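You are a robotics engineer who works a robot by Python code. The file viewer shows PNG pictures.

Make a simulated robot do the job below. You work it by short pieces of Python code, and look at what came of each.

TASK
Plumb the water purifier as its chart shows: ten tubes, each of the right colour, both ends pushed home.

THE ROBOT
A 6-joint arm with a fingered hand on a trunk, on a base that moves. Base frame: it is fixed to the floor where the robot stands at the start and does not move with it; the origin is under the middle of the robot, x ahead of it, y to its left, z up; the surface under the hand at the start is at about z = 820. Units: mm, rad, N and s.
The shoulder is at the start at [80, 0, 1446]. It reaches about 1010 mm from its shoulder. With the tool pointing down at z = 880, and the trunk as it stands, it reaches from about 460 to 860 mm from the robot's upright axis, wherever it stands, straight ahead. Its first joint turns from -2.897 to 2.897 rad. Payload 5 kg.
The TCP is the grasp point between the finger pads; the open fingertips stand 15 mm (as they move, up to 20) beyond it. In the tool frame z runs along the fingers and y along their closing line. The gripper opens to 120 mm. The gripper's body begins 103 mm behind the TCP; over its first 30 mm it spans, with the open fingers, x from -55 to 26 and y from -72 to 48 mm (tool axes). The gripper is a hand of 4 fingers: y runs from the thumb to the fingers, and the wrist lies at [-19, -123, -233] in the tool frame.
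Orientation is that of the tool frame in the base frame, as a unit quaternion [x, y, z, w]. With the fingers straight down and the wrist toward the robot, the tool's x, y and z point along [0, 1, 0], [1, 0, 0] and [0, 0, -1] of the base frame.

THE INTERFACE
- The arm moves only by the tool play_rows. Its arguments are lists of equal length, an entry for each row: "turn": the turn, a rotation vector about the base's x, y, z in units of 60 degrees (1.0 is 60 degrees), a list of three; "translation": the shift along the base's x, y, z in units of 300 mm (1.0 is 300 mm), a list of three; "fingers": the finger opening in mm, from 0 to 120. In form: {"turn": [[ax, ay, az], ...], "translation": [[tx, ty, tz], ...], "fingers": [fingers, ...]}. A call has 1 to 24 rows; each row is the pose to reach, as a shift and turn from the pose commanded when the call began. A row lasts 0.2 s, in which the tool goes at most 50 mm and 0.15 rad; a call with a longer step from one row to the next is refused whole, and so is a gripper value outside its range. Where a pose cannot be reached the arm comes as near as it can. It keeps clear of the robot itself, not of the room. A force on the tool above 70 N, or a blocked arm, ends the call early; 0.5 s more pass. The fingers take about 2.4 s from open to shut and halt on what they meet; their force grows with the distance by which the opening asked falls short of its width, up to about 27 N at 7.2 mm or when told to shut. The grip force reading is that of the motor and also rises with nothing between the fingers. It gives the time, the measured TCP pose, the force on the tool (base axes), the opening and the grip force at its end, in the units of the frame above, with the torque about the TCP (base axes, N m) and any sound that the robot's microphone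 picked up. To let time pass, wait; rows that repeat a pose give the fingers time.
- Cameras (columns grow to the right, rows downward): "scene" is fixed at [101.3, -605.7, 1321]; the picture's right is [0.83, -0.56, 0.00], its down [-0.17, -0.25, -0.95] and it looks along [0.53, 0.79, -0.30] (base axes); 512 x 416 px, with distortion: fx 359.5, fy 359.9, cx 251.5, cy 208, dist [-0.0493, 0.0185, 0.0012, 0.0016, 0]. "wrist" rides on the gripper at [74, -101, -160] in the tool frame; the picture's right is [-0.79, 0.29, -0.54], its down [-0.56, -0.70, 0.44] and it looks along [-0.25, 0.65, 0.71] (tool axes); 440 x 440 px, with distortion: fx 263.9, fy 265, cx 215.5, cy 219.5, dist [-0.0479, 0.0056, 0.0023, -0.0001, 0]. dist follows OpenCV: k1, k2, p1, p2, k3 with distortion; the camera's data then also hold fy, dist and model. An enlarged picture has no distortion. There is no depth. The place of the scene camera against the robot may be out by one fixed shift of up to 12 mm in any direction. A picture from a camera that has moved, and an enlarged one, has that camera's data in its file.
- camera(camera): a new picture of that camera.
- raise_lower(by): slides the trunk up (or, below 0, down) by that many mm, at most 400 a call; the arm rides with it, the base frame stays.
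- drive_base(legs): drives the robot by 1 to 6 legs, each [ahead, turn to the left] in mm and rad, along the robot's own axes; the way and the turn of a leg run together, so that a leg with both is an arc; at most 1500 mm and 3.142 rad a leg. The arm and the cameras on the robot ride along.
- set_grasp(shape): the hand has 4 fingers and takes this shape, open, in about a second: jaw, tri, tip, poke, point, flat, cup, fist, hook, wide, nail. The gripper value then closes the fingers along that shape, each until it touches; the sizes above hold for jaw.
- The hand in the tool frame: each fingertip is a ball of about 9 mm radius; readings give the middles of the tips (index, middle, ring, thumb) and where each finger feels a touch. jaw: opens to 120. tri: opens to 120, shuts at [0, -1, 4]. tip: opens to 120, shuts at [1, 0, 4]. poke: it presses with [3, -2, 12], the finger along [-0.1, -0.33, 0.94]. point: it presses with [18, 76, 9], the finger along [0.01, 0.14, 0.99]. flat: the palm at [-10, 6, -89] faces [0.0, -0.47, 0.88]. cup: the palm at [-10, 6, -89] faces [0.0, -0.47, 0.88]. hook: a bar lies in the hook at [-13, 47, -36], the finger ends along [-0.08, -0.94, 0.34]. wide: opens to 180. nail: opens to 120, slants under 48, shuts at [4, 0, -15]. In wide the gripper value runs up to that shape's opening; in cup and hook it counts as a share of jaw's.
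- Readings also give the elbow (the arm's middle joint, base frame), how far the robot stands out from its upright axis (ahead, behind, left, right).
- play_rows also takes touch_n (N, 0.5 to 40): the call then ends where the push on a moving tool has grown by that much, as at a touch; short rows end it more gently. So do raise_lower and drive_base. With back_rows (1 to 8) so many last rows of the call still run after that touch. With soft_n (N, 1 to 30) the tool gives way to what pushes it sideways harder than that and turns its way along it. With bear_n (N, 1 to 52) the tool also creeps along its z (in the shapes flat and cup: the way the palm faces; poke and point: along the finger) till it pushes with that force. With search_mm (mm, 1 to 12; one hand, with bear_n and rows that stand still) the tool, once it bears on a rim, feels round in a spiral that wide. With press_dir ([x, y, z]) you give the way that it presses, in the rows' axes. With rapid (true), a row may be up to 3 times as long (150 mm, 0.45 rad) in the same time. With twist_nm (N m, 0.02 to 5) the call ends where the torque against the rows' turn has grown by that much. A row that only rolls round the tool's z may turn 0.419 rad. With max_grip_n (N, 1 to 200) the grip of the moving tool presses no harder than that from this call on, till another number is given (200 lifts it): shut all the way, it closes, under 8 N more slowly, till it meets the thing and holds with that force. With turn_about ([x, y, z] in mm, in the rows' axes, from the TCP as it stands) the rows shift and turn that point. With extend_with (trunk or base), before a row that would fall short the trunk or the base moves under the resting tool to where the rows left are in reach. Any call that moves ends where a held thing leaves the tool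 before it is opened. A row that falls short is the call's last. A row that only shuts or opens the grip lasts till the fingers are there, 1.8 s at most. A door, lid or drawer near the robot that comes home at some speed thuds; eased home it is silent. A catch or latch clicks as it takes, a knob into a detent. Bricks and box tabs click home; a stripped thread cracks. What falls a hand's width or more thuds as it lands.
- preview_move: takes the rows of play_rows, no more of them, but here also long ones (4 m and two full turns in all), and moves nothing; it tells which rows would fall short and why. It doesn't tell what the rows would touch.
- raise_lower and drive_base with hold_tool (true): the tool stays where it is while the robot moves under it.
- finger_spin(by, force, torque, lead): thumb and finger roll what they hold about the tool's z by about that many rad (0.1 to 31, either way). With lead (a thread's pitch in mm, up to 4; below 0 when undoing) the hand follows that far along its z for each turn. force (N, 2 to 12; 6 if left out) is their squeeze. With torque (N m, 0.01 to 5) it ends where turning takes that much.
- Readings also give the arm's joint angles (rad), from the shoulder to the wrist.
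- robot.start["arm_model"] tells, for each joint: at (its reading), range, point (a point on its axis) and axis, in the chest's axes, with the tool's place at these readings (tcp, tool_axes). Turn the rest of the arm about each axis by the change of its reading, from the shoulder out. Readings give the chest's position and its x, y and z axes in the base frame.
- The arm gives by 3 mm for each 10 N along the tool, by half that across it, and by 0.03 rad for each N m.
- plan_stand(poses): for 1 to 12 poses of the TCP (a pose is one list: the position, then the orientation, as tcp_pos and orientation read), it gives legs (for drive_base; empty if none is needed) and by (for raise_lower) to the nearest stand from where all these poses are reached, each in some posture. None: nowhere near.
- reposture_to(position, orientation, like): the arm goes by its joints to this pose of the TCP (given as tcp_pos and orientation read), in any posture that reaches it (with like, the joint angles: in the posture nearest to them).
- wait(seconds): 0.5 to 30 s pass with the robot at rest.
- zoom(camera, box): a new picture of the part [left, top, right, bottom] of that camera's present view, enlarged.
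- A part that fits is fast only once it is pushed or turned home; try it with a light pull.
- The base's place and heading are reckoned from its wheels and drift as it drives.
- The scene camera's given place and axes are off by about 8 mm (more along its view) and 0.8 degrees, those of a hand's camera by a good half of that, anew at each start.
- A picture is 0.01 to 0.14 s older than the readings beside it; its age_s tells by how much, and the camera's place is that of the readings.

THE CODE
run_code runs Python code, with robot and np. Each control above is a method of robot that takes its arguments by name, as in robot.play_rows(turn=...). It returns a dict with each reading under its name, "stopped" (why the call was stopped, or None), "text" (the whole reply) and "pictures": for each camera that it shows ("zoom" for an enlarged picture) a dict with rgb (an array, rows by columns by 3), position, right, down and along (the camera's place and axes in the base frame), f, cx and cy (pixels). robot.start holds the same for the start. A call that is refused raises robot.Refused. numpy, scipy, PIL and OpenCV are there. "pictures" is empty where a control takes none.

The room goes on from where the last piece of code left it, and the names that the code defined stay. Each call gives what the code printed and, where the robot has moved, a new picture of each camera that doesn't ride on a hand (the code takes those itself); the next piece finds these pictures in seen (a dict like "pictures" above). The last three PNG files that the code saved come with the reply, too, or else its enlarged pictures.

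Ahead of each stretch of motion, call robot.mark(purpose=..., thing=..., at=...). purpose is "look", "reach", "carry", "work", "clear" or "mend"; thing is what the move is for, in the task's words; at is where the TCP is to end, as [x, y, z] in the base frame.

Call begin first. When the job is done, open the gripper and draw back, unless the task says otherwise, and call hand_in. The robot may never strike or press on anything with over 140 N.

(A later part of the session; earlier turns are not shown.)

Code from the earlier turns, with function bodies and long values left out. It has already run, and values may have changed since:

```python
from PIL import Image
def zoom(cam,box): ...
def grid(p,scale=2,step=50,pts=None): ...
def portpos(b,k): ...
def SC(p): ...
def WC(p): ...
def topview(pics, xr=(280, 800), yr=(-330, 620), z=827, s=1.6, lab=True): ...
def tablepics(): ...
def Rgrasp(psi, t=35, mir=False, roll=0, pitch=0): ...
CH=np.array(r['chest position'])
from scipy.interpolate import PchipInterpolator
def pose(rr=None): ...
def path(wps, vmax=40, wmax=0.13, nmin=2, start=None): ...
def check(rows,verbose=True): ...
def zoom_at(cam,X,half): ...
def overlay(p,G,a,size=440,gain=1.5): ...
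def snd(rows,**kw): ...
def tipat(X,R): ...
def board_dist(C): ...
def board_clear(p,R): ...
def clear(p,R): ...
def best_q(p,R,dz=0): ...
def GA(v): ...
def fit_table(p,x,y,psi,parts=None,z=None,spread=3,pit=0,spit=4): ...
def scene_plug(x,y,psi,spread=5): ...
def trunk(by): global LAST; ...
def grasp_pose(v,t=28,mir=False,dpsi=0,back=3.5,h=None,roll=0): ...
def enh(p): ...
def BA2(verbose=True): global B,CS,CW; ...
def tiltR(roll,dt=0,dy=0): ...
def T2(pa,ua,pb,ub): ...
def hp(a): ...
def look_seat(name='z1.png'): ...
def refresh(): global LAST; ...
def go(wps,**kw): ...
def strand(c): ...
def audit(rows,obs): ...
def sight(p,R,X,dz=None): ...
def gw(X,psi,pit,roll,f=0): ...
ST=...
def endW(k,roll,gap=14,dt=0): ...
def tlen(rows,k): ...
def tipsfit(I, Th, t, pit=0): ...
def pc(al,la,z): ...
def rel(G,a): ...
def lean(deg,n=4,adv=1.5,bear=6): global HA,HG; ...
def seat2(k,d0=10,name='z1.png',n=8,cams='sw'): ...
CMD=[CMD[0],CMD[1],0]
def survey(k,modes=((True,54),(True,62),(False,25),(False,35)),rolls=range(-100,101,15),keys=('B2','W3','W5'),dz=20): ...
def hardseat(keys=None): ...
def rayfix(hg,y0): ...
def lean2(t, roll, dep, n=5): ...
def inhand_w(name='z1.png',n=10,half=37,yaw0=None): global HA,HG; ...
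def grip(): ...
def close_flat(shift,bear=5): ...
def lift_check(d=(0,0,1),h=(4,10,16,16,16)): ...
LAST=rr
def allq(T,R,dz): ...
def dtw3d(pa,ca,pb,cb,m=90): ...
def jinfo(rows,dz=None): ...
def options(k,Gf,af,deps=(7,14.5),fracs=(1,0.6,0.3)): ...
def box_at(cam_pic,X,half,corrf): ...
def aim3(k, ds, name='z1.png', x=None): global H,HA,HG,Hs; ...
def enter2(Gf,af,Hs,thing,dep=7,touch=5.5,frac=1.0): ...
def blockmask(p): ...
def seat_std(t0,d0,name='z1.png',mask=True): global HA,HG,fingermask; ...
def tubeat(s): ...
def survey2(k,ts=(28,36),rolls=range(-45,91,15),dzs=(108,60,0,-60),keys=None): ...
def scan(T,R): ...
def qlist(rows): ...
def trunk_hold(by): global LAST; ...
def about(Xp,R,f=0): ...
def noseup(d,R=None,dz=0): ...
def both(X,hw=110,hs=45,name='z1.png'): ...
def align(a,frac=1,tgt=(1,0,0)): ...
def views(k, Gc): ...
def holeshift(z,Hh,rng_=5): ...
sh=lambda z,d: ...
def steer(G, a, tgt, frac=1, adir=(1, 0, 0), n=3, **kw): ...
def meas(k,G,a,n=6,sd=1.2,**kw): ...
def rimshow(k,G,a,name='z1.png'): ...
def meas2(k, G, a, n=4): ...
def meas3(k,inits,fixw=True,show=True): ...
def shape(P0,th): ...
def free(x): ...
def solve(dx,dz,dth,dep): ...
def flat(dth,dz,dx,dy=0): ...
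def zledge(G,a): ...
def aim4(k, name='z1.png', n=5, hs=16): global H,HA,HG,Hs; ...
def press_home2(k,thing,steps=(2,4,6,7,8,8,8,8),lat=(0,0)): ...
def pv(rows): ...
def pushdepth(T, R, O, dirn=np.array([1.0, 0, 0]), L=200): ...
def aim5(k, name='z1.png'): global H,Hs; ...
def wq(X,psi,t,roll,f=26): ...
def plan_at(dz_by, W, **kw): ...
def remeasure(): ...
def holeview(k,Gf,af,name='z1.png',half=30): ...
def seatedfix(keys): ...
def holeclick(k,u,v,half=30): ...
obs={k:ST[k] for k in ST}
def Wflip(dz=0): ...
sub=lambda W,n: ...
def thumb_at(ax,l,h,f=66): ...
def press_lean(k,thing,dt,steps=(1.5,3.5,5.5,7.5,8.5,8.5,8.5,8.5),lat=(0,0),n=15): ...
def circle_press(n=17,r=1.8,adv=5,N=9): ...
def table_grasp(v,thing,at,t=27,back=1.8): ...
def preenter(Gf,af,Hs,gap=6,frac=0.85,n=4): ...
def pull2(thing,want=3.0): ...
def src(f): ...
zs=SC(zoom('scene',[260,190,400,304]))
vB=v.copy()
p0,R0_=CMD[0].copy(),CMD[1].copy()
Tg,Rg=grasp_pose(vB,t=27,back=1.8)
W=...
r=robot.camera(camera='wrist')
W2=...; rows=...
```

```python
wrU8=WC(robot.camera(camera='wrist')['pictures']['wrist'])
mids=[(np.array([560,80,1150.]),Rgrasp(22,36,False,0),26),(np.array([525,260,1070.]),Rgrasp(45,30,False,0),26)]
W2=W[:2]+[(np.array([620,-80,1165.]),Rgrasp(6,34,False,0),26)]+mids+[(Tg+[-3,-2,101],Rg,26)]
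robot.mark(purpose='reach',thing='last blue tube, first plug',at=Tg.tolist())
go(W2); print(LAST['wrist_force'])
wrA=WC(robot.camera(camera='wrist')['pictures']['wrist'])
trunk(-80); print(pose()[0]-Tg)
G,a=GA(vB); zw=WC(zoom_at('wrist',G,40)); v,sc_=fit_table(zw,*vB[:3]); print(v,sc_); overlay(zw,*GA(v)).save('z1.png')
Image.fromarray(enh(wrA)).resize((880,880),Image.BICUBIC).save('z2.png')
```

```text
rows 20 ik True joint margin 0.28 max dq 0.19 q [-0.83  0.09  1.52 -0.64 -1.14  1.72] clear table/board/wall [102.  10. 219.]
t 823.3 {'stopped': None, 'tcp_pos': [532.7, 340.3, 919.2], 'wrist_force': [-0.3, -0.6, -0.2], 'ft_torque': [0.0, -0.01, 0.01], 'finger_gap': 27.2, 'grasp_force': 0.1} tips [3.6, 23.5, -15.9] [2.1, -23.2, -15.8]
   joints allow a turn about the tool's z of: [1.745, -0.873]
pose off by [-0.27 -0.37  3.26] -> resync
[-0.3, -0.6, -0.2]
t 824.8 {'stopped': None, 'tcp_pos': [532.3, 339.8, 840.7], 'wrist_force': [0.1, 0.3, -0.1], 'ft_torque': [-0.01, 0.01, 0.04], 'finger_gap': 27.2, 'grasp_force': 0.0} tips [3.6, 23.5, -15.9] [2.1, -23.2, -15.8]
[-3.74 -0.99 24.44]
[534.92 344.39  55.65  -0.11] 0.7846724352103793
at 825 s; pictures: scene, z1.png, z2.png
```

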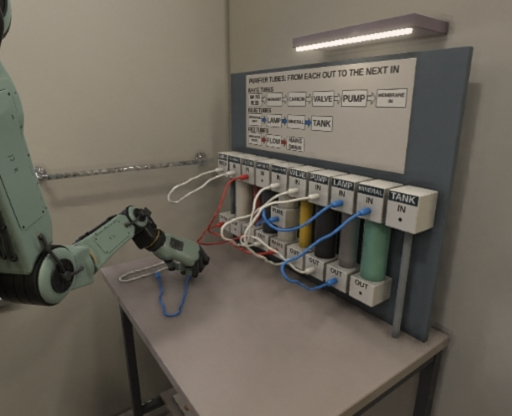

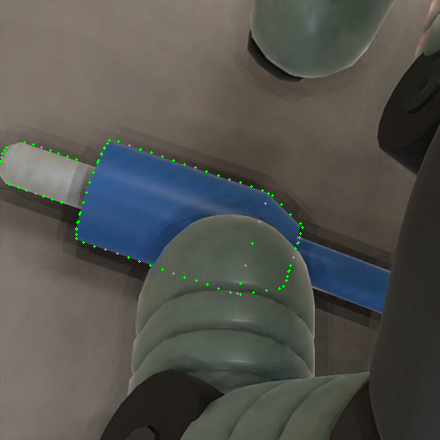

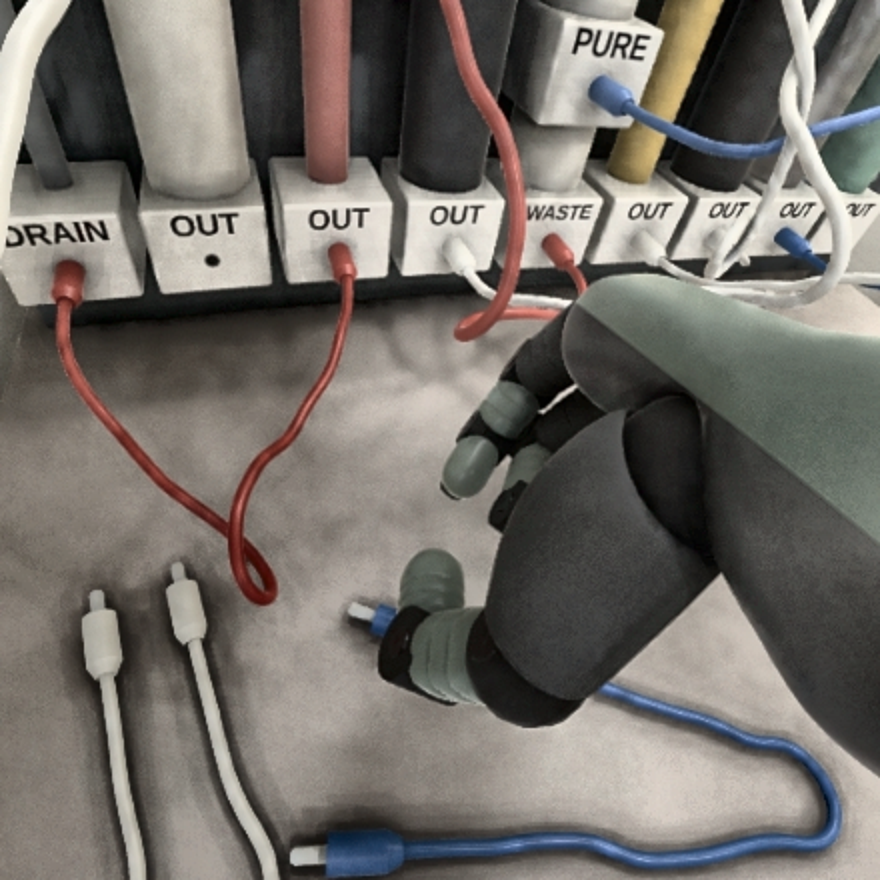

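```python
table_grasp(v,'last blue tube, first plug to MINERAL OUT',portpos(B,'L8')-[16,0,0])
print(LAST['grasp_force'],LAST['finger_gap'],LAST['touch'])
```

```text
rows 4 ik True joint margin 0.88 max dq 0.04 q [-0.83  0.11  1.43 -0.66 -1.09  1.77] clear table/board/wall [  3. 164. 274.]
tips along/side/up [[-3.0, -25.5, 3.6], [-4.5, 21.2, 2.9]]
shift [-1.16  3.19 -0.91]
on table [-0.6, -1.3, 6.4] [[-2.4, 16.1, -6.8], None, None, [-2.9, -25.0, -6.9]]
t 827.9 {'stopped': None, 'tcp_pos': [535.7, 347.0, 815.0], 'wrist_force': [0.6, 0.1, 4.2], 'ft_torque': [0.03, 0.01, -0.02], 'finger_gap': 12.7, 'grasp_force': 1.7} tips [4.7, 11.9, -15.1] [2.8, -18.2, -16.6]
   mean force: [-0.52, 0.41, 4.35] | touch: [[-0.3, 11.3, -10.1], -, -, [-0.1, -14.6, -10.3]] | joints allow a turn about the tool's z of: [1.745, -0.873]
t 828.8 {'stopped': None, 'tcp_pos': [534.2, 345.8, 813.8], 'wrist_force': [-0.7, 0.0, 3.3], 'ft_torque': [0.01, 0.02, 0.0], 'finger_gap': 9.0, 'grasp_force': 24.3} tips [5.7, 11.2, -16.0] [3.2, -15.9, -18.6]
   mean force: [-0.29, 0.15, 2.77] | touch: [[5.0, 5.8, -14.6], -, -, [4.4, -9.5, -14.9]] | joints allow a turn about the tool's z of: [1.745, -0.873]
t 830.1 {'stopped': None, 'tcp_pos': [534.5, 347.7, 842.3], 'wrist_force': [-0.2, 0.4, 0.7], 'ft_torque': [0.05, -0.01, 0.0], 'finger_gap': 5.2, 'grasp_force': 11.9} tips [5.9, 9.2, -14.5] [2.6, -16.9, -15.6]
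   touch: [[5.1, 4.1, -13.4], -, -, [3.5, -10.2, -14.3]] | joints allow a turn about the tool's z of: [1.745, -0.873]
in hand G [ 1.71 -1.17 -9.99] t/yaw 23.2/-5.4 inliers 136/136 others [(91, '16.1/-9.9', -9.9)] | tip [546.81 371.7  852.81] axis [0.48 0.87 0.06]
in hand [  1.7  -1.2 -10. ] t 23.2 yaw -5.4 back 0.5 off 5.8
11.9 5.2 [[5.1, 4.1, -13.4], None, None, [3.5, -10.2, -14.3]]
at 830 s; pictures: scene, z1.png
```

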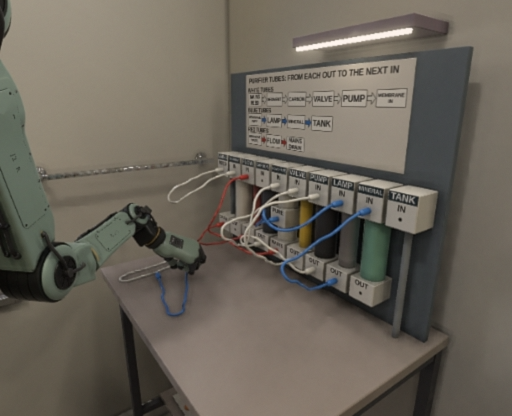

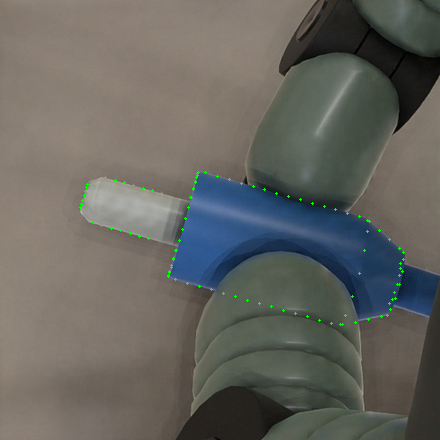

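```python
zs2=SC(zoom('scene',[260,190,400,304]))
up_s=np.array([(690,190),(620,245),(540,305),(450,355),(340,435),(260,490),(195,515),(160,570)])/2
lo_s=np.array([(490,685),(430,700),(365,720),(320,700),(265,662),(240,662),(180,635),(160,570)])/2
def on_curve(ps,us,pw,cw):
    cw=np.array(cw,float); s=np.r_[0,np.cumsum(np.linalg.norm(np.diff(cw,axis=0),axis=1))]; c=PchipInterpolator(s,cw)(np.linspace(0,s[-1],120)); out=[]
    for u in us:
        r=[T2(ps,u,pw,w) for w in c]; i=int(np.argmin([abs(x[3]) for x in r])); out.append(np.r_[r[i],i])
    return np.array(out)
print(on_curve(zs,up_s,wrU8,np.array([(490,555),(545,610),(592,690),(610,760),(640,840),(668,880),(700,930)])/2))
print(on_curve(zs,lo_s,wrU8,np.array([(320,810),(400,840),(520,835),(640,845),(700,880),(720,920)])/2))
grid(dict(rgb=enh(zs2)),2,50).save('z1.png')
```

```text
[[ 711.5 -126.3 1104.3    0.2    5. ]
 [ 685.8 -123.6 1091.7    0.1   24. ]
 [ 661.4 -117.  1076.4    0.    42. ]
 [ 641.2 -102.7 1061.     0.2   61. ]
 [ 613.4  -87.7 1037.7    0.2   83. ]
 [ 590.7  -79.9 1023.3    0.1   97. ]
 [ 572.7  -72.2 1017.4    0.2  110. ]
 [ 559.9  -72.5 1003.7    0.2  113. ]]
[[ 722.   -52.   909.1    0.7    0. ]
 [ 695.8  -51.3  911.1    0.2   12. ]
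 [ 650.5  -66.7  925.     0.1   37. ]
 [ 616.9  -81.2  948.7    0.1   58. ]
 [ 584.9  -90.9  975.1    0.1   80. ]
 [ 572.5  -94.   980.2    0.2   88. ]
 [ 552.6  -90.7  993.1    0.3  103. ]
 [ 553.1  -81.2 1008.9    0.1  112. ]]
at 830 s; pictures: z1.png
```

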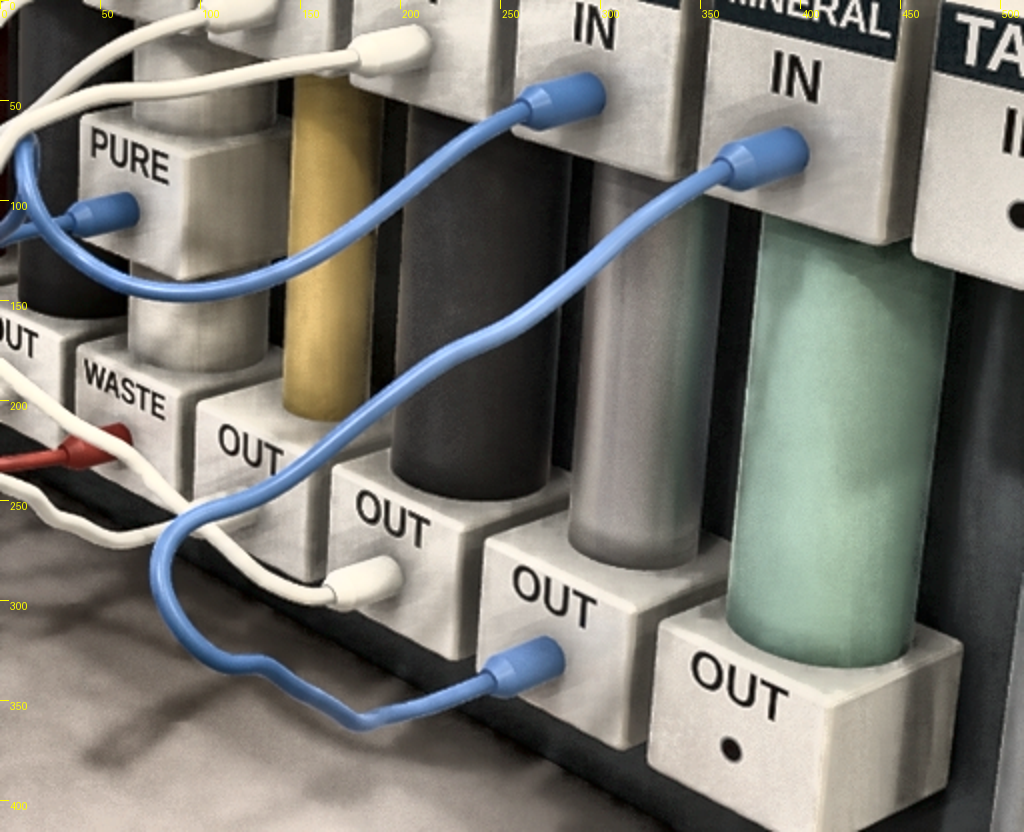

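```python
ST['B3']=obs['B3']=strand([[721,-126,1109],[711,-126,1104],[686,-124,1092],[661,-117,1076],[641,-103,1061],[613,-88,1038],[591,-80,1023],[573,-76,1017],[555,-80,1006],[553,-91,993],[572,-94,980],[585,-91,975],[617,-81,949],[650,-67,925],[696,-51,911],[721,-50,909]])
H=portpos(B,'L8'); print(H, LAST['chest position'][2]-CH[2])
for roll in (40,45,50,55,60,65):
  for dt in (0,3):
    Ri=tiltR(roll,dt); T=tipat(H+[14.5,0,0],Ri); T0=tipat(H-[13,0,0],Ri)
    print(roll,dt,np.round(clear(T,Ri)),scan(T,Ri),scan(T0,Ri),best_q(T,Ri,17),'sight',sight(T0,Ri,H))
Ri=tiltR(52,2)
W=[gw((520,290,866),34,6,0),gw((497,150,876),-8,10,8),gw((492,0,885),-22,12,28),gw((520,-150,895),-28,10,48),gw((620,-160,906),-14,5,52),(tipat(H-[13,0,0],Ri),Ri,0)]
rows=path(W,vmax=30,wmax=0.1); check(rows); audit(rows,obs); print(pv(rows)); qlist(rows)
```

```text
[ 754.16 -126.57  909.44] 17.5
40 0 [ 66. -14. 725.] {'seat': '14(18)', 'B3': '-12(16)'} {'seat': '14(18)', 'B3': '2(16)'} ([0.26, 0.53, 1.19, 0.06, -1.47, 1.63], 0.54) sight -10(29)
40 3 [ 63.  -4. 719.] {'seat': '12(18)', 'B3': '-14(16)'} {'seat': '15(18)', 'B3': '3(16)'} ([0.26, 0.5, 1.23, 0.05, -1.43, 1.67], 0.57) sight -14(30)
45 0 [ 62. -13. 745.] {'B3': '1(16)'} {'B3': '14(16)'} ([0.3, 0.55, 1.15, 0.15, -1.47, 1.61], 0.53) sight -10(29)
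45 3 [ 61.  -3. 739.] {'seat': '29(18)', 'B3': '-1(16)'} {'B3': '13(16)'} ([0.29, 0.52, 1.19, 0.14, -1.44, 1.65], 0.57) sight -13(30)
50 0 [ 58. -13. 765.] {'B3': '15(16)'} {'B3': '26(16)'} ([0.33, 0.57, 1.1, 0.24, -1.48, 1.59], 0.53) sight -6(29)
50 3 [ 57.  -3. 759.] {'B3': '13(16)'} {'B3': '25(16)'} ([0.33, 0.53, 1.15, 0.23, -1.45, 1.63], 0.56) sight -7(30)
55 0 [ 52. -13. 783.] {} {} ([0.36, 0.59, 1.04, 0.32, -1.48, 1.57], 0.53) sight -3(14)
55 3 [ 51.  -3. 777.] {'B3': '27(16)'} {} ([0.36, 0.55, 1.1, 0.32, -1.45, 1.61], 0.56) sight -7(14)
60 0 [ 47. -13. 792.] {} {} ([0.39, 0.62, 0.98, 0.41, -1.47, 1.54], 0.53) sight -5(14)
60 3 [ 46.  -3. 791.] {} {} ([0.39, 0.58, 1.04, 0.41, -1.45, 1.58], 0.56) sight -11(14)
65 0 [ 41.  -7. 796.] {} {} ([0.42, 0.65, 0.89, 0.49, -1.47, 1.5], 0.54) sight -5(15)
65 3 [ 41.  -3. 794.] {} {} ([0.41, 0.6, 0.96, 0.49, -1.45, 1.55], 0.56) sight -10(14)
rows 31 ik True joint margin 0.19 max dq 0.17 q [ 0.36  0.48  1.23  0.27 -1.51  1.6 ] clear table/board/wall [ 29.  21. 238.]
audit (mm,row,part) {'B2': (98, 30, 16), 'W3': (76, 6, 4), 'W5': (107, 5, 3), 'R1': (53, 0, 1), 'R2': (51, 0, 4), 'W2': (86, 4, 18), 'W4': (83, 16, 18), 'seat': (53, 30, 5), 'B3': (30, 30, 16)} forearm low 982
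every row is in reach
[534. 344. 843.] [-0.84  0.11  1.51 -0.65 -1.18  1.75] 0.82
[532. 336. 846.] [-0.85  0.11  1.52 -0.68 -1.24  1.83] 0.77
[530. 325. 849.] [-0.87  0.11  1.52 -0.72 -1.31  1.92] 0.7
[528. 313. 852.] [-0.88  0.12  1.53 -0.74 -1.38  2.  ] 0.63
[525. 300. 855.] [-0.89  0.12  1.53 -0.77 -1.45  2.08] 0.56
[523. 286. 857.] [-0.89  0.12  1.53 -0.78 -1.51  2.16] 0.5
[519. 271. 859.] [-0.88  0.12  1.54 -0.78 -1.56  2.23] 0.44
[516. 254. 860.] [-0.87  0.11  1.55 -0.77 -1.61  2.3 ] 0.39
[512. 236. 861.] [-0.85  0.1   1.57 -0.77 -1.66  2.37] 0.34
[509. 217. 863.] [-0.83  0.09  1.59 -0.76 -1.71  2.43] 0.3
[506. 197. 864.] [-0.81  0.08  1.61 -0.75 -1.75  2.49] 0.26
[503. 175. 865.] [-0.77  0.07  1.63 -0.74 -1.79  2.54] 0.22
[501. 153. 866.] [-0.73  0.06  1.65 -0.72 -1.82  2.59] 0.19
[500. 128. 868.] [-0.67  0.01  1.73 -0.69 -1.79  2.6 ] 0.22
[499.  99. 870.] [-0.6  -0.05  1.81 -0.64 -1.74  2.59] 0.27
[498.  69. 872.] [-0.5  -0.1   1.88 -0.59 -1.68  2.57] 0.33
[497.  38. 874.] [-0.39 -0.15  1.94 -0.53 -1.62  2.54] 0.39
[497.   7. 876.] [-0.28 -0.19  1.99 -0.46 -1.55  2.49] 0.46
[498. -24. 878.] [-0.13 -0.22  2.02 -0.37 -1.48  2.4 ] 0.53
[501. -61. 880.] [ 0.04 -0.23  2.04 -0.26 -1.42  2.27] 0.53
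[507. -96. 882.] [ 0.2  -0.21  2.03 -0.13 -1.38  2.13] 0.54
[ 514. -126.  884.] [ 0.34 -0.17  2.   -0.02 -1.38  2.02] 0.57
[ 523. -144.  887.] [ 0.42 -0.13  1.97  0.08 -1.39  1.96] 0.6
[ 537. -149.  890.] [ 0.46 -0.08  1.92  0.15 -1.43  1.9 ] 0.58
[ 566. -152.  894.] [ 0.47  0.02  1.83  0.19 -1.48  1.83] 0.53
[ 601. -154.  897.] [ 0.46  0.13  1.71  0.23 -1.51  1.77] 0.5
[ 632. -154.  899.] [ 0.46  0.23  1.59  0.27 -1.53  1.71] 0.48
[ 660. -147.  901.] [ 0.43  0.32  1.48  0.27 -1.53  1.67] 0.48
[ 687. -135.  901.] [ 0.39  0.4   1.36  0.27 -1.53  1.64] 0.48
[ 705. -125.  902.] [ 0.37  0.45  1.28  0.27 -1.52  1.62] 0.49
[ 714. -119.  902.] [ 0.36  0.48  1.23  0.27 -1.51  1.6 ] 0.5
at 830 s; pictures: scene
```

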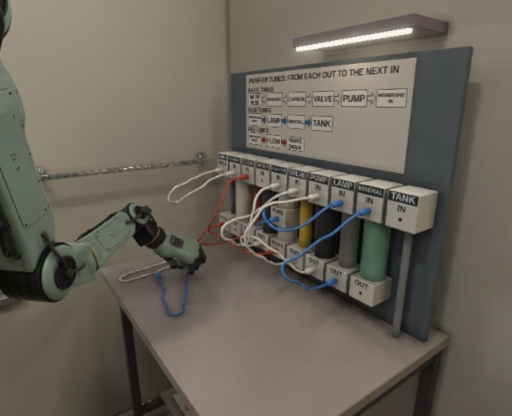

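```python
for roll in (66,68,70,72,75,78):
  for dt in (-8,-4,0):
    Ri=tiltR(roll,dt); T=tipat(H+[14.5,0,0],Ri); T0=tipat(H-[13,0,0],Ri)
    print(roll,dt,np.round(clear(T,Ri)),scan(T,Ri),best_q(T,Ri,17),best_q(T0,Ri,17),'sight',sight(T0,Ri,H), (T+Ri@[74,-101,-160]).round())
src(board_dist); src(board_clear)
```

```text
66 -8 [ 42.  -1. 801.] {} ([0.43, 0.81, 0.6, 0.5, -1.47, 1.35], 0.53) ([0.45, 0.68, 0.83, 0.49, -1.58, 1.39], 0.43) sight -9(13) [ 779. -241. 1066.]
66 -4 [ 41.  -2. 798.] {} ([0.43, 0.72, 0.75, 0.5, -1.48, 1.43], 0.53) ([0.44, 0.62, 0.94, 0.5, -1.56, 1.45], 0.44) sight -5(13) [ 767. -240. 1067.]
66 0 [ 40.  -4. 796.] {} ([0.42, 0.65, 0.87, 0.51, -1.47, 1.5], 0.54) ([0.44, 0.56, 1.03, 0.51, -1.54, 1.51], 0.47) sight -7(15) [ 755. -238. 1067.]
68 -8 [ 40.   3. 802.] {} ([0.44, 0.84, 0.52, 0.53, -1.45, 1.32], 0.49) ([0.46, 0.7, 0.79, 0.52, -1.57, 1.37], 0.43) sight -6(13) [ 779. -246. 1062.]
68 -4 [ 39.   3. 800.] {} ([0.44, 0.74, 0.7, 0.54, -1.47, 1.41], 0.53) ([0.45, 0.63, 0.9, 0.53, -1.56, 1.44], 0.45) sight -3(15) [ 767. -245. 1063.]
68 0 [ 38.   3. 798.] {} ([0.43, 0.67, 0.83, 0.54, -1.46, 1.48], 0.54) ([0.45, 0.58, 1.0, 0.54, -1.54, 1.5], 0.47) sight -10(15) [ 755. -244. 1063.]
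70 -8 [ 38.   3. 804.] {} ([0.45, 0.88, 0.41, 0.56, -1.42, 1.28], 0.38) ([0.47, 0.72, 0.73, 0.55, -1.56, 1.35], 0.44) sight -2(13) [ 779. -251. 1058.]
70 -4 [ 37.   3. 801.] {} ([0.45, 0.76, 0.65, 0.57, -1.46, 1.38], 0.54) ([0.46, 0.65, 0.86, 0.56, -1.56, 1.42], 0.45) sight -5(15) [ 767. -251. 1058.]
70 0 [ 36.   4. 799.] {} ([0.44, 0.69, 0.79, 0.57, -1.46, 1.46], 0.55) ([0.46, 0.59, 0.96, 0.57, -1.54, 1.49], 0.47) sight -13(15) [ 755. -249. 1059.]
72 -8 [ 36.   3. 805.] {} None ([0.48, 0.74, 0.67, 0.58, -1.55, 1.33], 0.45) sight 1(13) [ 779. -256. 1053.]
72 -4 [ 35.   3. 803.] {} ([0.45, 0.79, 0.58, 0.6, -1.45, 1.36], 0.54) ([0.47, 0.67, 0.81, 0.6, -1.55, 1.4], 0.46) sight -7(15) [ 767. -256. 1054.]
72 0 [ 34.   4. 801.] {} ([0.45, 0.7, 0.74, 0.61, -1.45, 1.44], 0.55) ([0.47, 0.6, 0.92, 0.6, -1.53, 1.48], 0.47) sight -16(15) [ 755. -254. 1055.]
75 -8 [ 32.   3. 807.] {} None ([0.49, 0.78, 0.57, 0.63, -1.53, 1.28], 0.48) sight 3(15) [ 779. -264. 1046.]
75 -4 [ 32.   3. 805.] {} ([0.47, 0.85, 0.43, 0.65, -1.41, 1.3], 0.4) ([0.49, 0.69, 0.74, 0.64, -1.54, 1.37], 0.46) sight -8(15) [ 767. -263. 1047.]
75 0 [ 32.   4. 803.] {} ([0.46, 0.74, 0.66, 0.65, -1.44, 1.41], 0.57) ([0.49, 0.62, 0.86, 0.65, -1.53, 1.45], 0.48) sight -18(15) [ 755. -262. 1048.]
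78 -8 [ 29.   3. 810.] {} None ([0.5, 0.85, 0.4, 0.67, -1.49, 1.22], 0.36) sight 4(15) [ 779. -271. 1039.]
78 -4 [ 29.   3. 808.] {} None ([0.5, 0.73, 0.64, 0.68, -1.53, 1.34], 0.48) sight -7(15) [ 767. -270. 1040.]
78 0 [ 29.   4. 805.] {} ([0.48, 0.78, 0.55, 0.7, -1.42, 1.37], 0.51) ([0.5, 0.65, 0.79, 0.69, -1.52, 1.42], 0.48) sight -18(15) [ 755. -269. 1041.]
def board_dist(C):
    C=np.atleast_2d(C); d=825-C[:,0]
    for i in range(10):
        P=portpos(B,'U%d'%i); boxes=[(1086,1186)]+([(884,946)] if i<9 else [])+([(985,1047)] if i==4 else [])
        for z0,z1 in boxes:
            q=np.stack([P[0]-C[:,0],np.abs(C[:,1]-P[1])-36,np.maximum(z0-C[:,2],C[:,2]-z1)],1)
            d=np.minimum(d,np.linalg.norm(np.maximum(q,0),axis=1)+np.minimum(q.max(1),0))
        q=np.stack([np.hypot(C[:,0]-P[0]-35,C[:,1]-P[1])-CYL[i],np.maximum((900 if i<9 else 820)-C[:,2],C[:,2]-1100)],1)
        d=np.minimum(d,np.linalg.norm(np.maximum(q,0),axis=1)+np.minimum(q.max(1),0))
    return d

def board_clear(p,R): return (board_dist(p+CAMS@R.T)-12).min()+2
at 830 s; pictures: none, as the robot has not moved
```

```python
Ri=tiltR(70,0)
W=[gw((520,290,866),34,6,0),gw((497,150,878),-4,10,10),gw((495,0,888),-20,12,32),gw((530,-135,900),-26,10,56),gw((625,-150,907),-12,5,68),(tipat(H-[24,0,0],Ri),Ri,0)]
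rows=path(W,vmax=30,wmax=0.1); assert check(rows); audit(rows,obs); s_=pv(rows); print(s_); assert 'every row' in s_
robot.mark(purpose='carry',thing='last blue tube, first plug to MINERAL OUT',at=W[-1][0].tolist())
for i in (0,20):
    rr=snd(rows[i:i+20] if i==0 else rows[20:]); 
    if rr['stopped'] or rr['finger_gap']<1: raise RuntimeError('stop')
refresh(); Gf,af=aim5('L8'); holeview('L8',Gf,af,'z2.png'); options('L8',Gf,af)
topview(tablepics()).save('z3.png')
```

```text
rows 30 ik True joint margin 0.26 max dq 0.18 q [ 0.47  0.56  1.01  0.57 -1.56  1.49] clear table/board/wall [ 29.  31. 239.]
audit (mm,row,part) {'B2': (113, 16, 18), 'W3': (75, 6, 4), 'W5': (107, 6, 3), 'R1': (53, 0, 1), 'R2': (51, 0, 4), 'W2': (86, 4, 18), 'W4': (84, 16, 7), 'seat': (68, 29, 1), 'B3': (38, 23, 5)} forearm low 982
every row is in reach
t 834.5 {'stopped': None, 'tcp_pos': [510.5, -71.5, 886.1], 'wrist_force': [-0.5, -0.4, -0.3], 'ft_torque': [0.0, 0.0, 0.05], 'finger_gap': 4.8, 'grasp_force': 16.6} tips [4.3, 11.1, -14.1] [4.0, -15.3, -17.1]
   touch: [[5.6, 4.7, -11.6], -, -, [4.2, -9.5, -11.2]] | joints allow a turn about the tool's z of: [1.396, -0.175]
t 837.3 {'stopped': None, 'tcp_pos': [703.4, -118.2, 904.1], 'wrist_force': [-0.5, 0.3, 0.5], 'ft_torque': [-0.02, -0.01, 0.02], 'finger_gap': 5.2, 'grasp_force': 12.0} tips [6.0, 9.6, -14.2] [3.5, -15.2, -16.5]
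   touch: [[6.0, 5.0, -11.0], -, -, [5.8, -9.6, -12.5]] | joints allow a turn about the tool's z of: [0.524, -1.92]
holes [('L8', 0.71, [0.0, -0.0])] fix [-0.54 -0.24 -0.32] [ 0.01  0.02 -0.02] sd [0.33 0.98 1.19]
in hand G [ 1.73 -0.65 -8.75] t/yaw 19.0/-0.4 inliers 126/134 others [(89, '12.5/-4.8', -5.0)] | tip [ 732.58 -128.07  906.59] axis [ 0.99 -0.1  -0.06]
in hand [ 1.7 -0.7 -8.8] t 19.0 yaw -0.4 back 0.4 off 7.0
TIP-HOLE [-22.12  -1.75  -3.17] axis deg [-5.8  -3.34] seen ['L8']
camera [ 719.28 -245.63 1058.48]
1 7 [ 36.7   7.9 800.2] [(18, 7.9), (0, 13.0), (1, 14.1)] seat 63(1) ([0.46, 0.69, 0.76, 0.6, -1.47, 1.33], 0.54)
1 14.5 [ 36.7   7.  800.2] [(0, 5.5), (1, 6.6), (5, 7.0)] seat 63(1) ([0.45, 0.72, 0.7, 0.6, -1.44, 1.31], 0.57)
0.6 7 [ 37.6   7.7 798.9] [(18, 7.7), (5, 13.2), (1, 13.5)] seat 62(1) ([0.45, 0.67, 0.81, 0.59, -1.48, 1.39], 0.53)
0.6 14.5 [ 37.6   6.2 798.9] [(1, 6.0), (5, 6.2), (0, 6.5)] seat 62(1) ([0.45, 0.7, 0.75, 0.59, -1.45, 1.38], 0.55)
0.3 7 [ 38.4   7.6 798. ] [(18, 7.6), (5, 12.4), (1, 13.0)] seat 62(1) ([0.45, 0.66, 0.84, 0.58, -1.48, 1.44], 0.52)
0.3 14.5 [ 38.4   5.6 798. ] [(1, 5.5), (5, 5.6), (18, 6.7)] seat 62(1) ([0.44, 0.69, 0.78, 0.58, -1.46, 1.43], 0.55)
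at 838 s; pictures: scene, z1.png, z2.png, z3.png
```

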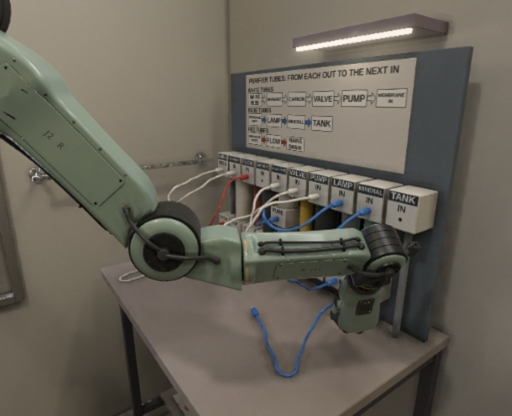

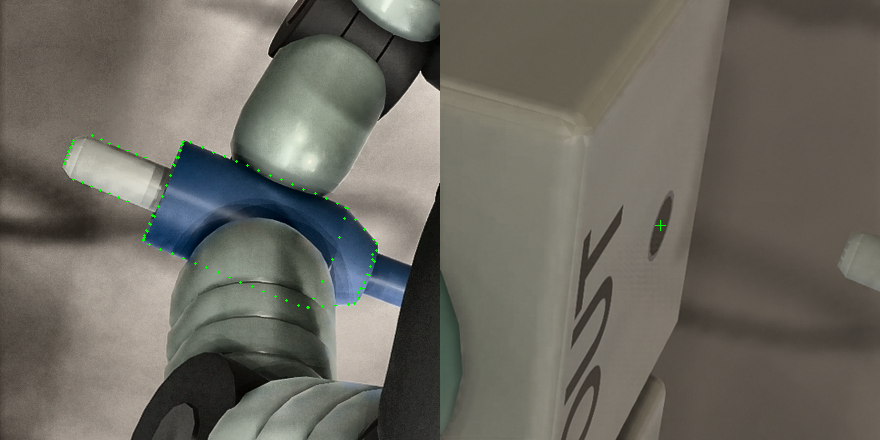

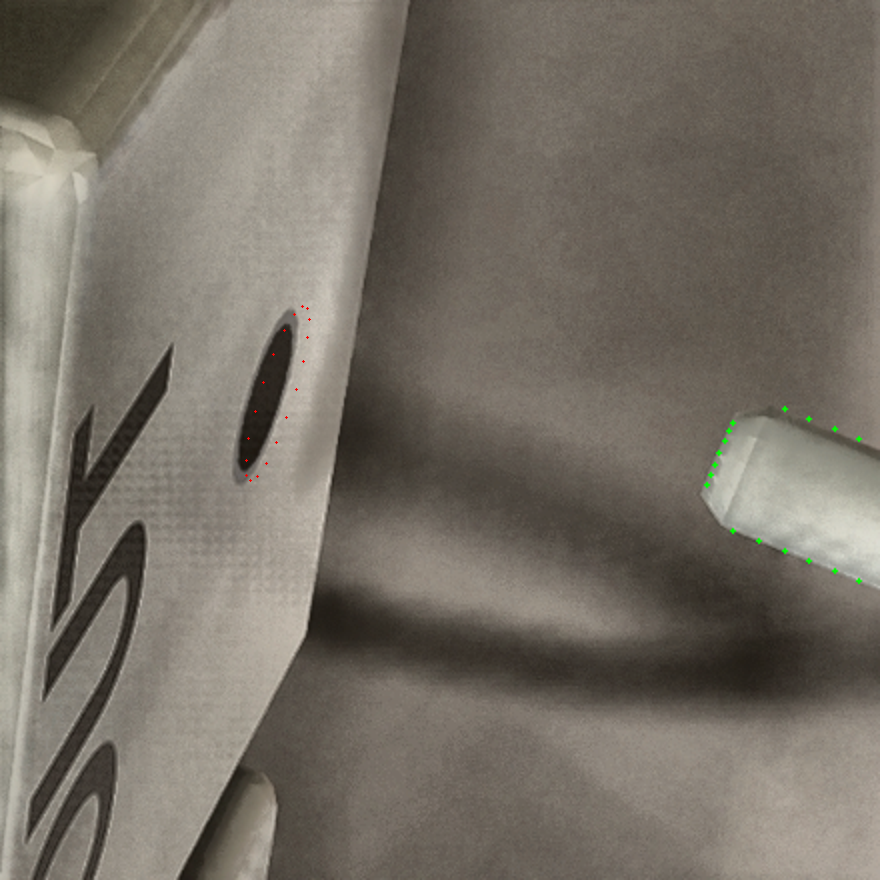

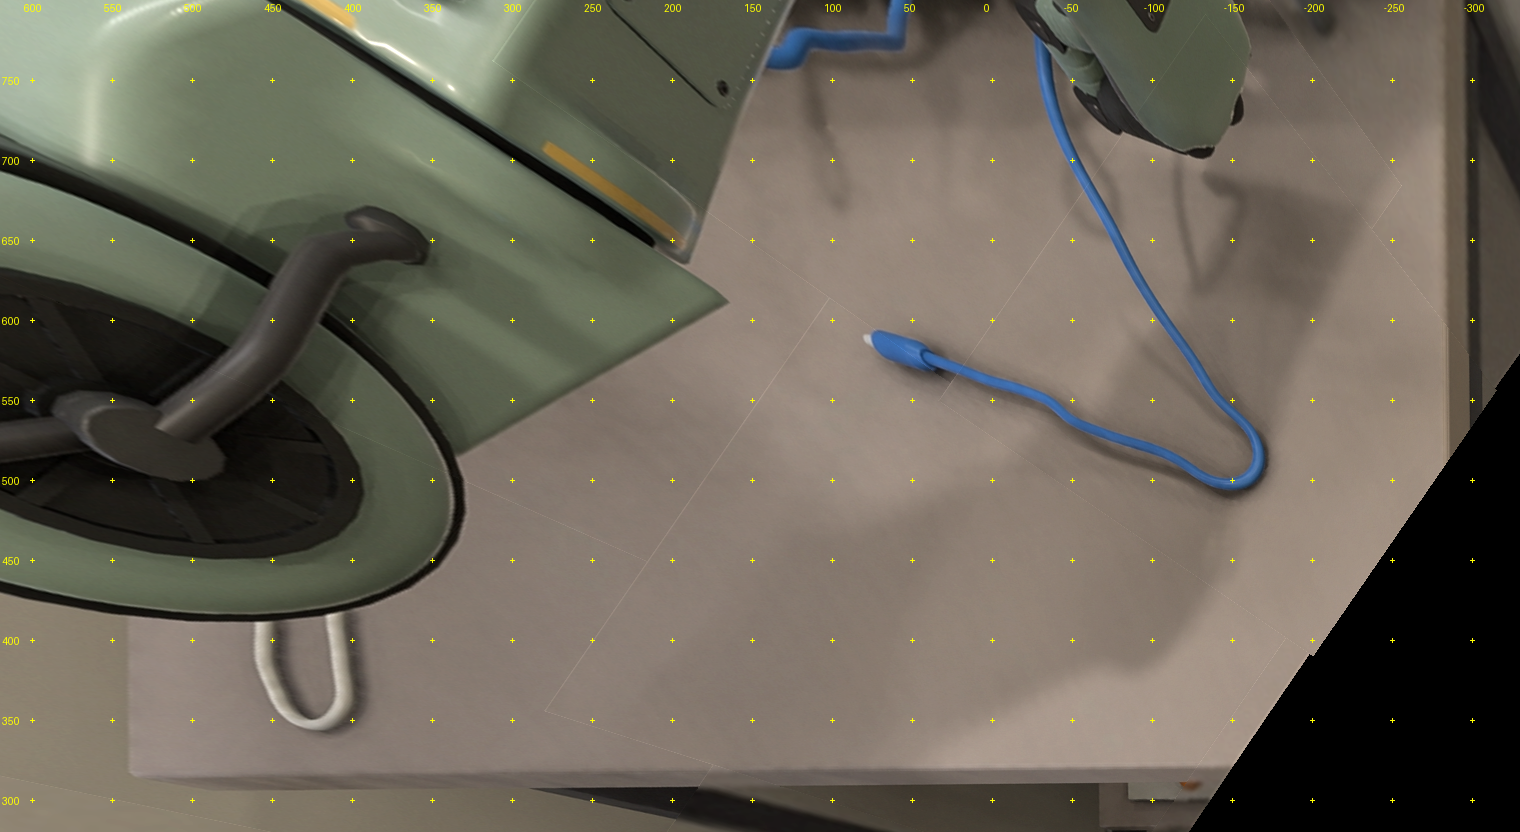

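```python
Hs=holeclick('L8',266,397)
robot.mark(purpose='work',thing='blue plug into MINERAL OUT',at=(pose()[0]+[36,1,3]).tolist())
preenter(Gf,af,Hs,gap=7,frac=0.9); zw,Gf,af=remeasure(); grip(); print('tip-hole',Gf+30*af-Hs); holeview('L8',Gf,af,'z1.png')
z=zoom_at('scene',H-[12,0,0],16); Image.fromarray(enh(z)).save('z2.png')
```

```text
hole shift [0.48 0.21 0.28]
rows 4 ik True joint margin 0.46 max dq 0.05 q [ 0.47  0.64  0.86  0.6  -1.51  1.35] clear table/board/wall [ 36.  16. 799.]
t 839.0 {'stopped': None, 'tcp_pos': [716.4, -120.5, 906.1], 'wrist_force': [-0.1, 0.1, -0.4], 'ft_torque': [-0.01, -0.04, 0.02], 'finger_gap': 6.3, 'grasp_force': 12.1} tips [4.3, 11.0, -14.7] [3.4, -16.3, -16.7]
   touch: [[4.4, 3.9, -11.8], -, -, [3.9, -9.5, -13.8]] | joints allow a turn about the tool's z of: [0.349, -1.571]
in hand G [ 1.93 -0.86 -9.17] t/yaw 18.3/-0.6 inliers 114/132 others [(81, '14.1/-3.2', -9.2)] | tip [ 746.06 -128.74  909.99] axis [ 1.   -0.02  0.  ]
in hand [ 1.9 -0.9 -9.2] t 18.3 yaw -0.6 back 0.4 off 6.5
tip-hole [-8.58 -2.38  0.26]
camera [ 734.64 -246.41 1060.89]
at 839 s; pictures: scene, z1.png, z2.png
```

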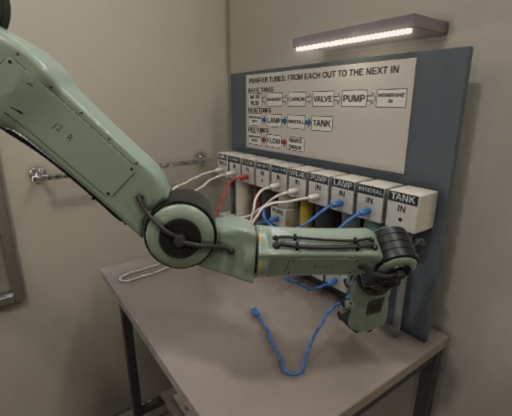

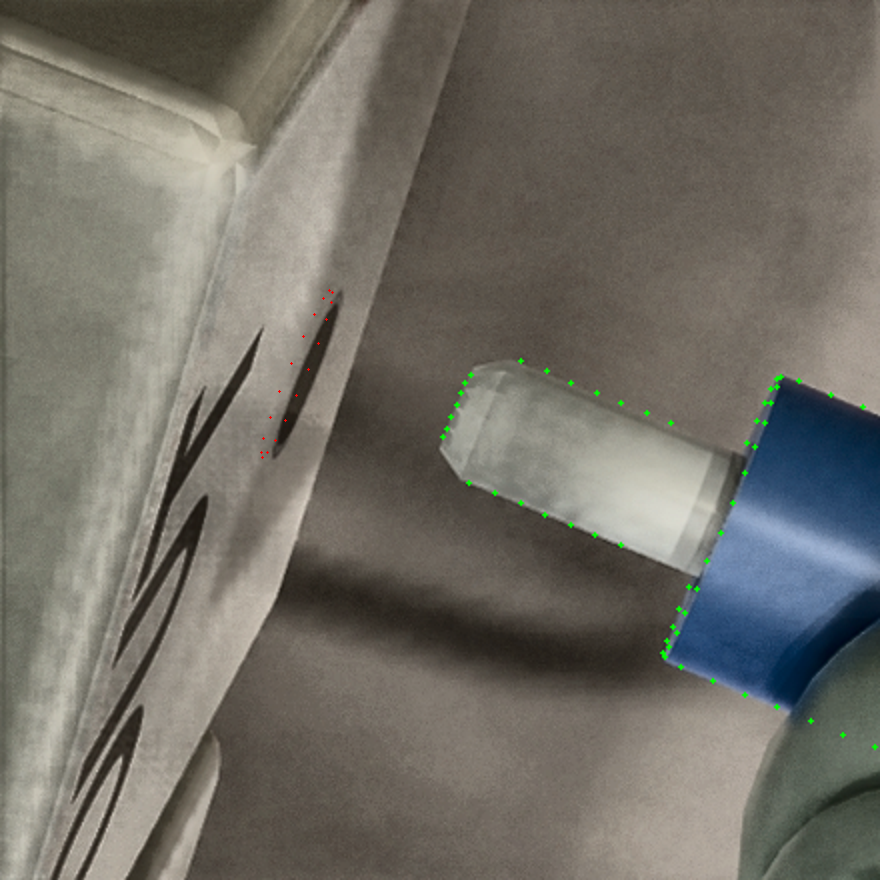

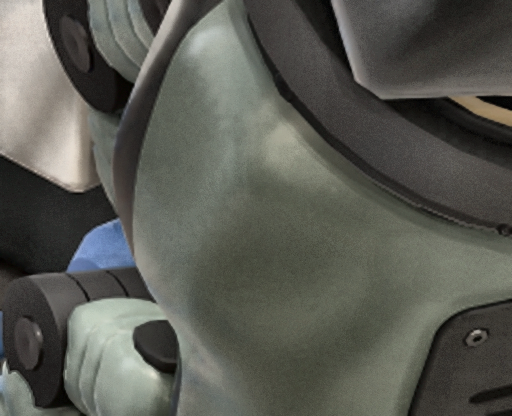

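```python
Hs=holeclick('L8',307,376)
rr=enter2(Gf,af,Hs,'blue plug into MINERAL OUT',dep=6.5,touch=5.5,frac=1.0); look_seat()
```

```text
hole shift [-0.5  -0.02 -0.08]
clearance at entry [ 36.7   6.5 799. ] home [ 36.7   6.5 799. ] seated 62(1)
t 840.7 {'stopped': None, 'tcp_pos': [729.4, -117.5, 903.0], 'wrist_force': [-3.3, -1.0, -3.7], 'ft_torque': [0.05, 0.06, -0.09], 'finger_gap': 4.9, 'grasp_force': 27.1} tips [7.1, 11.2, -13.6] [3.7, -15.1, -17.1]
   touch: [[6.5, 5.2, -8.9], -, -, [6.4, -9.1, -8.9]] | joints allow a turn about the tool's z of: [0.175, -1.571]
depth by hand 6.4 tip-hole [6.44 2.08 1.39]
at 842 s; pictures: scene, z1.png
```

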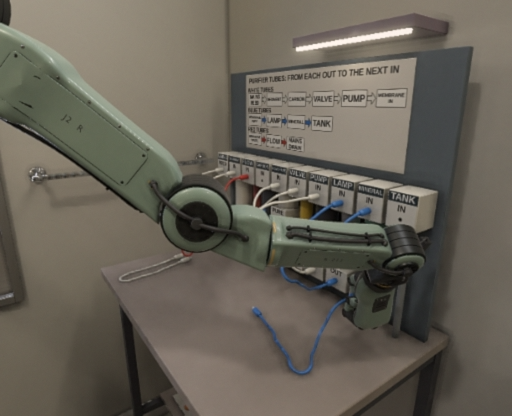

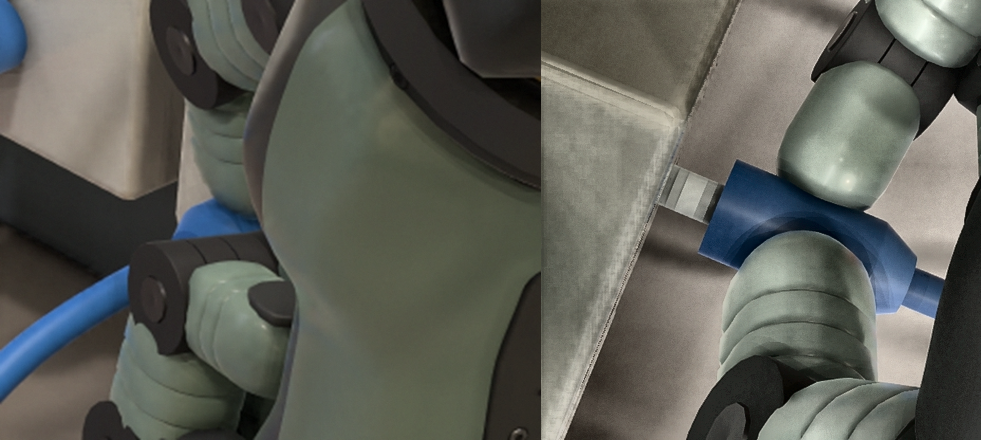

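```python
print(pv([(CMD[0]+[dx,-0.3,-1.1],CMD[1],0) for dx in (3,6,9,12,15)]))
ok=press_lean('L8','blue plug in MINERAL OUT',1.5,lat=(-0.3,-1.2)); print(ok)
```

```text
every row is in reach
clear home [ 35.5   7.2 799.3] z [ 0.31  0.89 -0.33] -> [ 0.33  0.88 -0.33]
t 843.6 {'stopped': None, 'tcp_pos': [741.9, -117.8, 903.9], 'wrist_force': [-10.8, 2.0, 0.3], 'ft_torque': [-0.03, -0.08, -0.11], 'finger_gap': 5.2, 'grasp_force': 27.3} tips [4.8, 10.3, -13.8] [1.6, -14.5, -17.0]
   mean force: [-10.62, 1.53, -0.45] | touch: [[2.8, 4.7, -8.9], -, -, [4.5, -9.4, -9.8]] | joints allow a turn about the tool's z of: [0.175, -1.396] | heard: snap
depth 17.0
pull 2.3 N, hand moved -1.3
True
at 844 s; pictures: scene, z1.png
```

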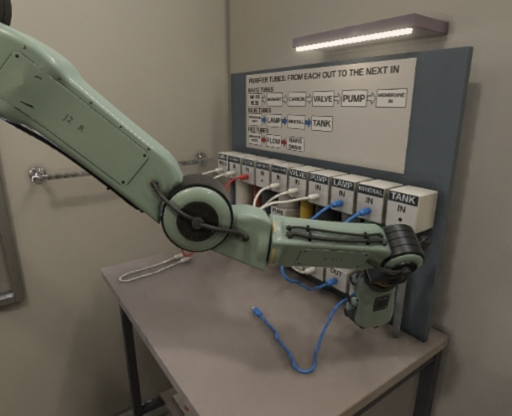

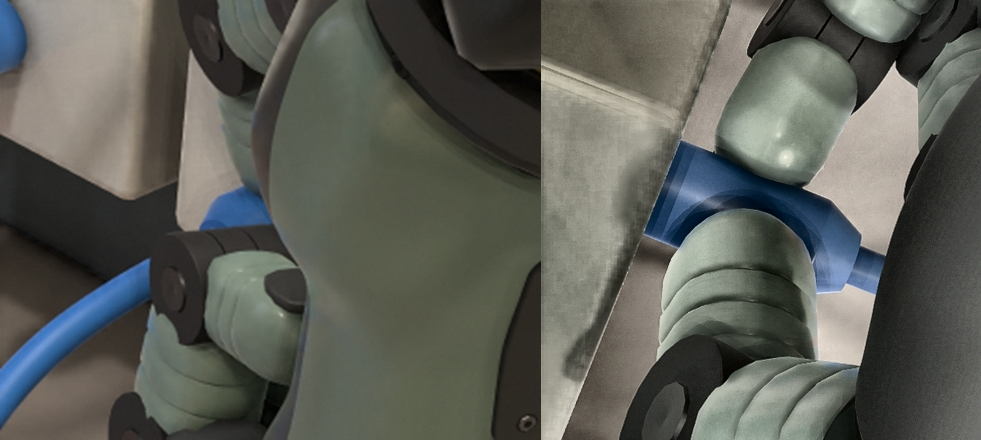

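```python
obs['seat']=hardseat()
topview(tablepics(),xr=(420,780),yr=(-260,160),s=2.2).save('z2.png')
vB,sc_,zp=scene_plug(585,42,72); overlay(zp,*GA(vB)).save('z1.png')
Tg,Rg=grasp_pose(vB,t=27,back=1.8); print(Tg,scan(Tg,Rg),scan(Tg+[0,0,30],Rg),clear(Tg,Rg),[(dz,best_q(Tg,Rg,dz)) for dz in (95,17,-60,-110)])
survey2('U9',ts=(14,20,26),rolls=range(-15,61,15),dzs=(108,60,17,-40))
```

```text
scene plug [585.5   45.62  81.66  -2.25] score 0.88
[585.8   47.63 814.36] {} {'B3': '28(15)'} (np.float64(0.8696230045521816), np.float64(102.06922189662211), np.float64(622.0805481552352)) [(95, ([0.15, 0.03, 1.29, 0.59, -0.71, -0.18], 1.18)), (17, ([0.15, -0.02, 1.58, 0.48, -0.92, -0.01], 0.98)), (-60, ([0.15, -0.02, 1.81, 0.42, -1.13, 0.1], 0.75)), (-110, ([0.15, -0.0, 1.94, 0.4, -1.26, 0.17], 0.63))]
U9 14 -15 [271.   8. 604.] seat 10(6) B3 15(6) [(108, 0.51, 0.46), (60, 0.43, 0.38), (17, 0.36, 0.31), (-40, 0.28, 0.22)]
U9 14 0 [282.   8. 653.] seat 15(5) [(108, 0.42, 0.36), (60, 0.33, 0.26), (17, 0.25, 0.17), (-40, 0.15, 0.07)]
U9 14 15 [279.   8. 710.] seat 20(5) [(108, 0.34, 0.26), (60, 0.23, 0.15), (17, 0.15, 0.06), (-40, 0.04, -0.06)]
U9 14 30 [269.   9. 772.] seat 29(5) [(108, 0.28, 0.19), (60, 0.17, 0.08), (17, 0.08, -0.02), (-40, -0.03, -0.14)]
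U9 14 45 [259.   9. 794.] seat 40(5) [(108, 0.26, 0.15), (60, 0.15, 0.04), (17, 0.06, -0.05), (-40, -0.05, -0.16)]
U9 14 60 [244.   9. 804.] seat 52(5) [(108, 0.27, 0.14), (60, 0.16, 0.04), (17, 0.07, -0.05), (-40, -0.03, -0.15)]
U9 20 -15 [270.   8. 606.] seat 10(6) B3 14(6) [(108, 0.59, 0.54), (60, 0.5, 0.46), (17, 0.44, 0.39), (-40, 0.35, 0.29)]
U9 20 0 [282.   8. 653.] seat 15(5) [(108, 0.49, 0.44), (60, 0.39, 0.33), (17, 0.31, 0.24), (-40, 0.21, 0.13)]
U9 20 15 [277.   8. 708.] seat 20(5) [(108, 0.4, 0.33), (60, 0.3, 0.22), (17, 0.2, 0.12), (-40, 0.09, 0.0)]
U9 20 30 [268.   9. 767.] seat 29(5) [(108, 0.34, 0.25), (60, 0.23, 0.14), (17, 0.13, 0.04), (-40, 0.02, -0.09)]
U9 20 45 [259.   9. 794.] seat 40(5) [(108, 0.3, 0.21), (60, 0.19, 0.09), (17, 0.1, -0.0), (-40, -0.01, -0.12)]
U9 20 60 [244.   9. 804.] seat 51(5) [(108, 0.3, 0.19), (60, 0.19, 0.09), (17, 0.11, -0.0), (-40, 0.0, -0.11)]
U9 26 -15 [270.   9. 609.] seat 11(6) B3 13(6) [(108, 0.67, 0.63), (60, 0.59, 0.55), (17, 0.52, 0.47), (-40, 0.43, 0.37)]
U9 26 0 [281.   9. 653.] seat 15(5) [(108, 0.58, 0.52), (60, 0.47, 0.42), (17, 0.39, 0.33), (-40, 0.28, 0.21)]
U9 26 15 [272.   9. 705.] seat 20(5) [(108, 0.48, 0.42), (60, 0.37, 0.3), (17, 0.27, 0.2), (-40, 0.15, 0.07)]
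U9 26 30 [264.  10. 762.] seat 29(5) [(108, 0.4, 0.33), (60, 0.29, 0.21), (17, 0.19, 0.1), (-40, 0.07, -0.02)]
U9 26 45 [256.  10. 794.] seat 40(5) [(108, 0.36, 0.27), (60, 0.25, 0.16), (17, 0.15, 0.06), (-40, 0.04, -0.06)]
U9 26 60 [244.  10. 803.] seat 51(5) [(108, 0.34, 0.24), (60, 0.24, 0.14), (17, 0.15, 0.05), (-40, 0.05, -0.06)]
at 844 s; pictures: z2.png, z1.png
```

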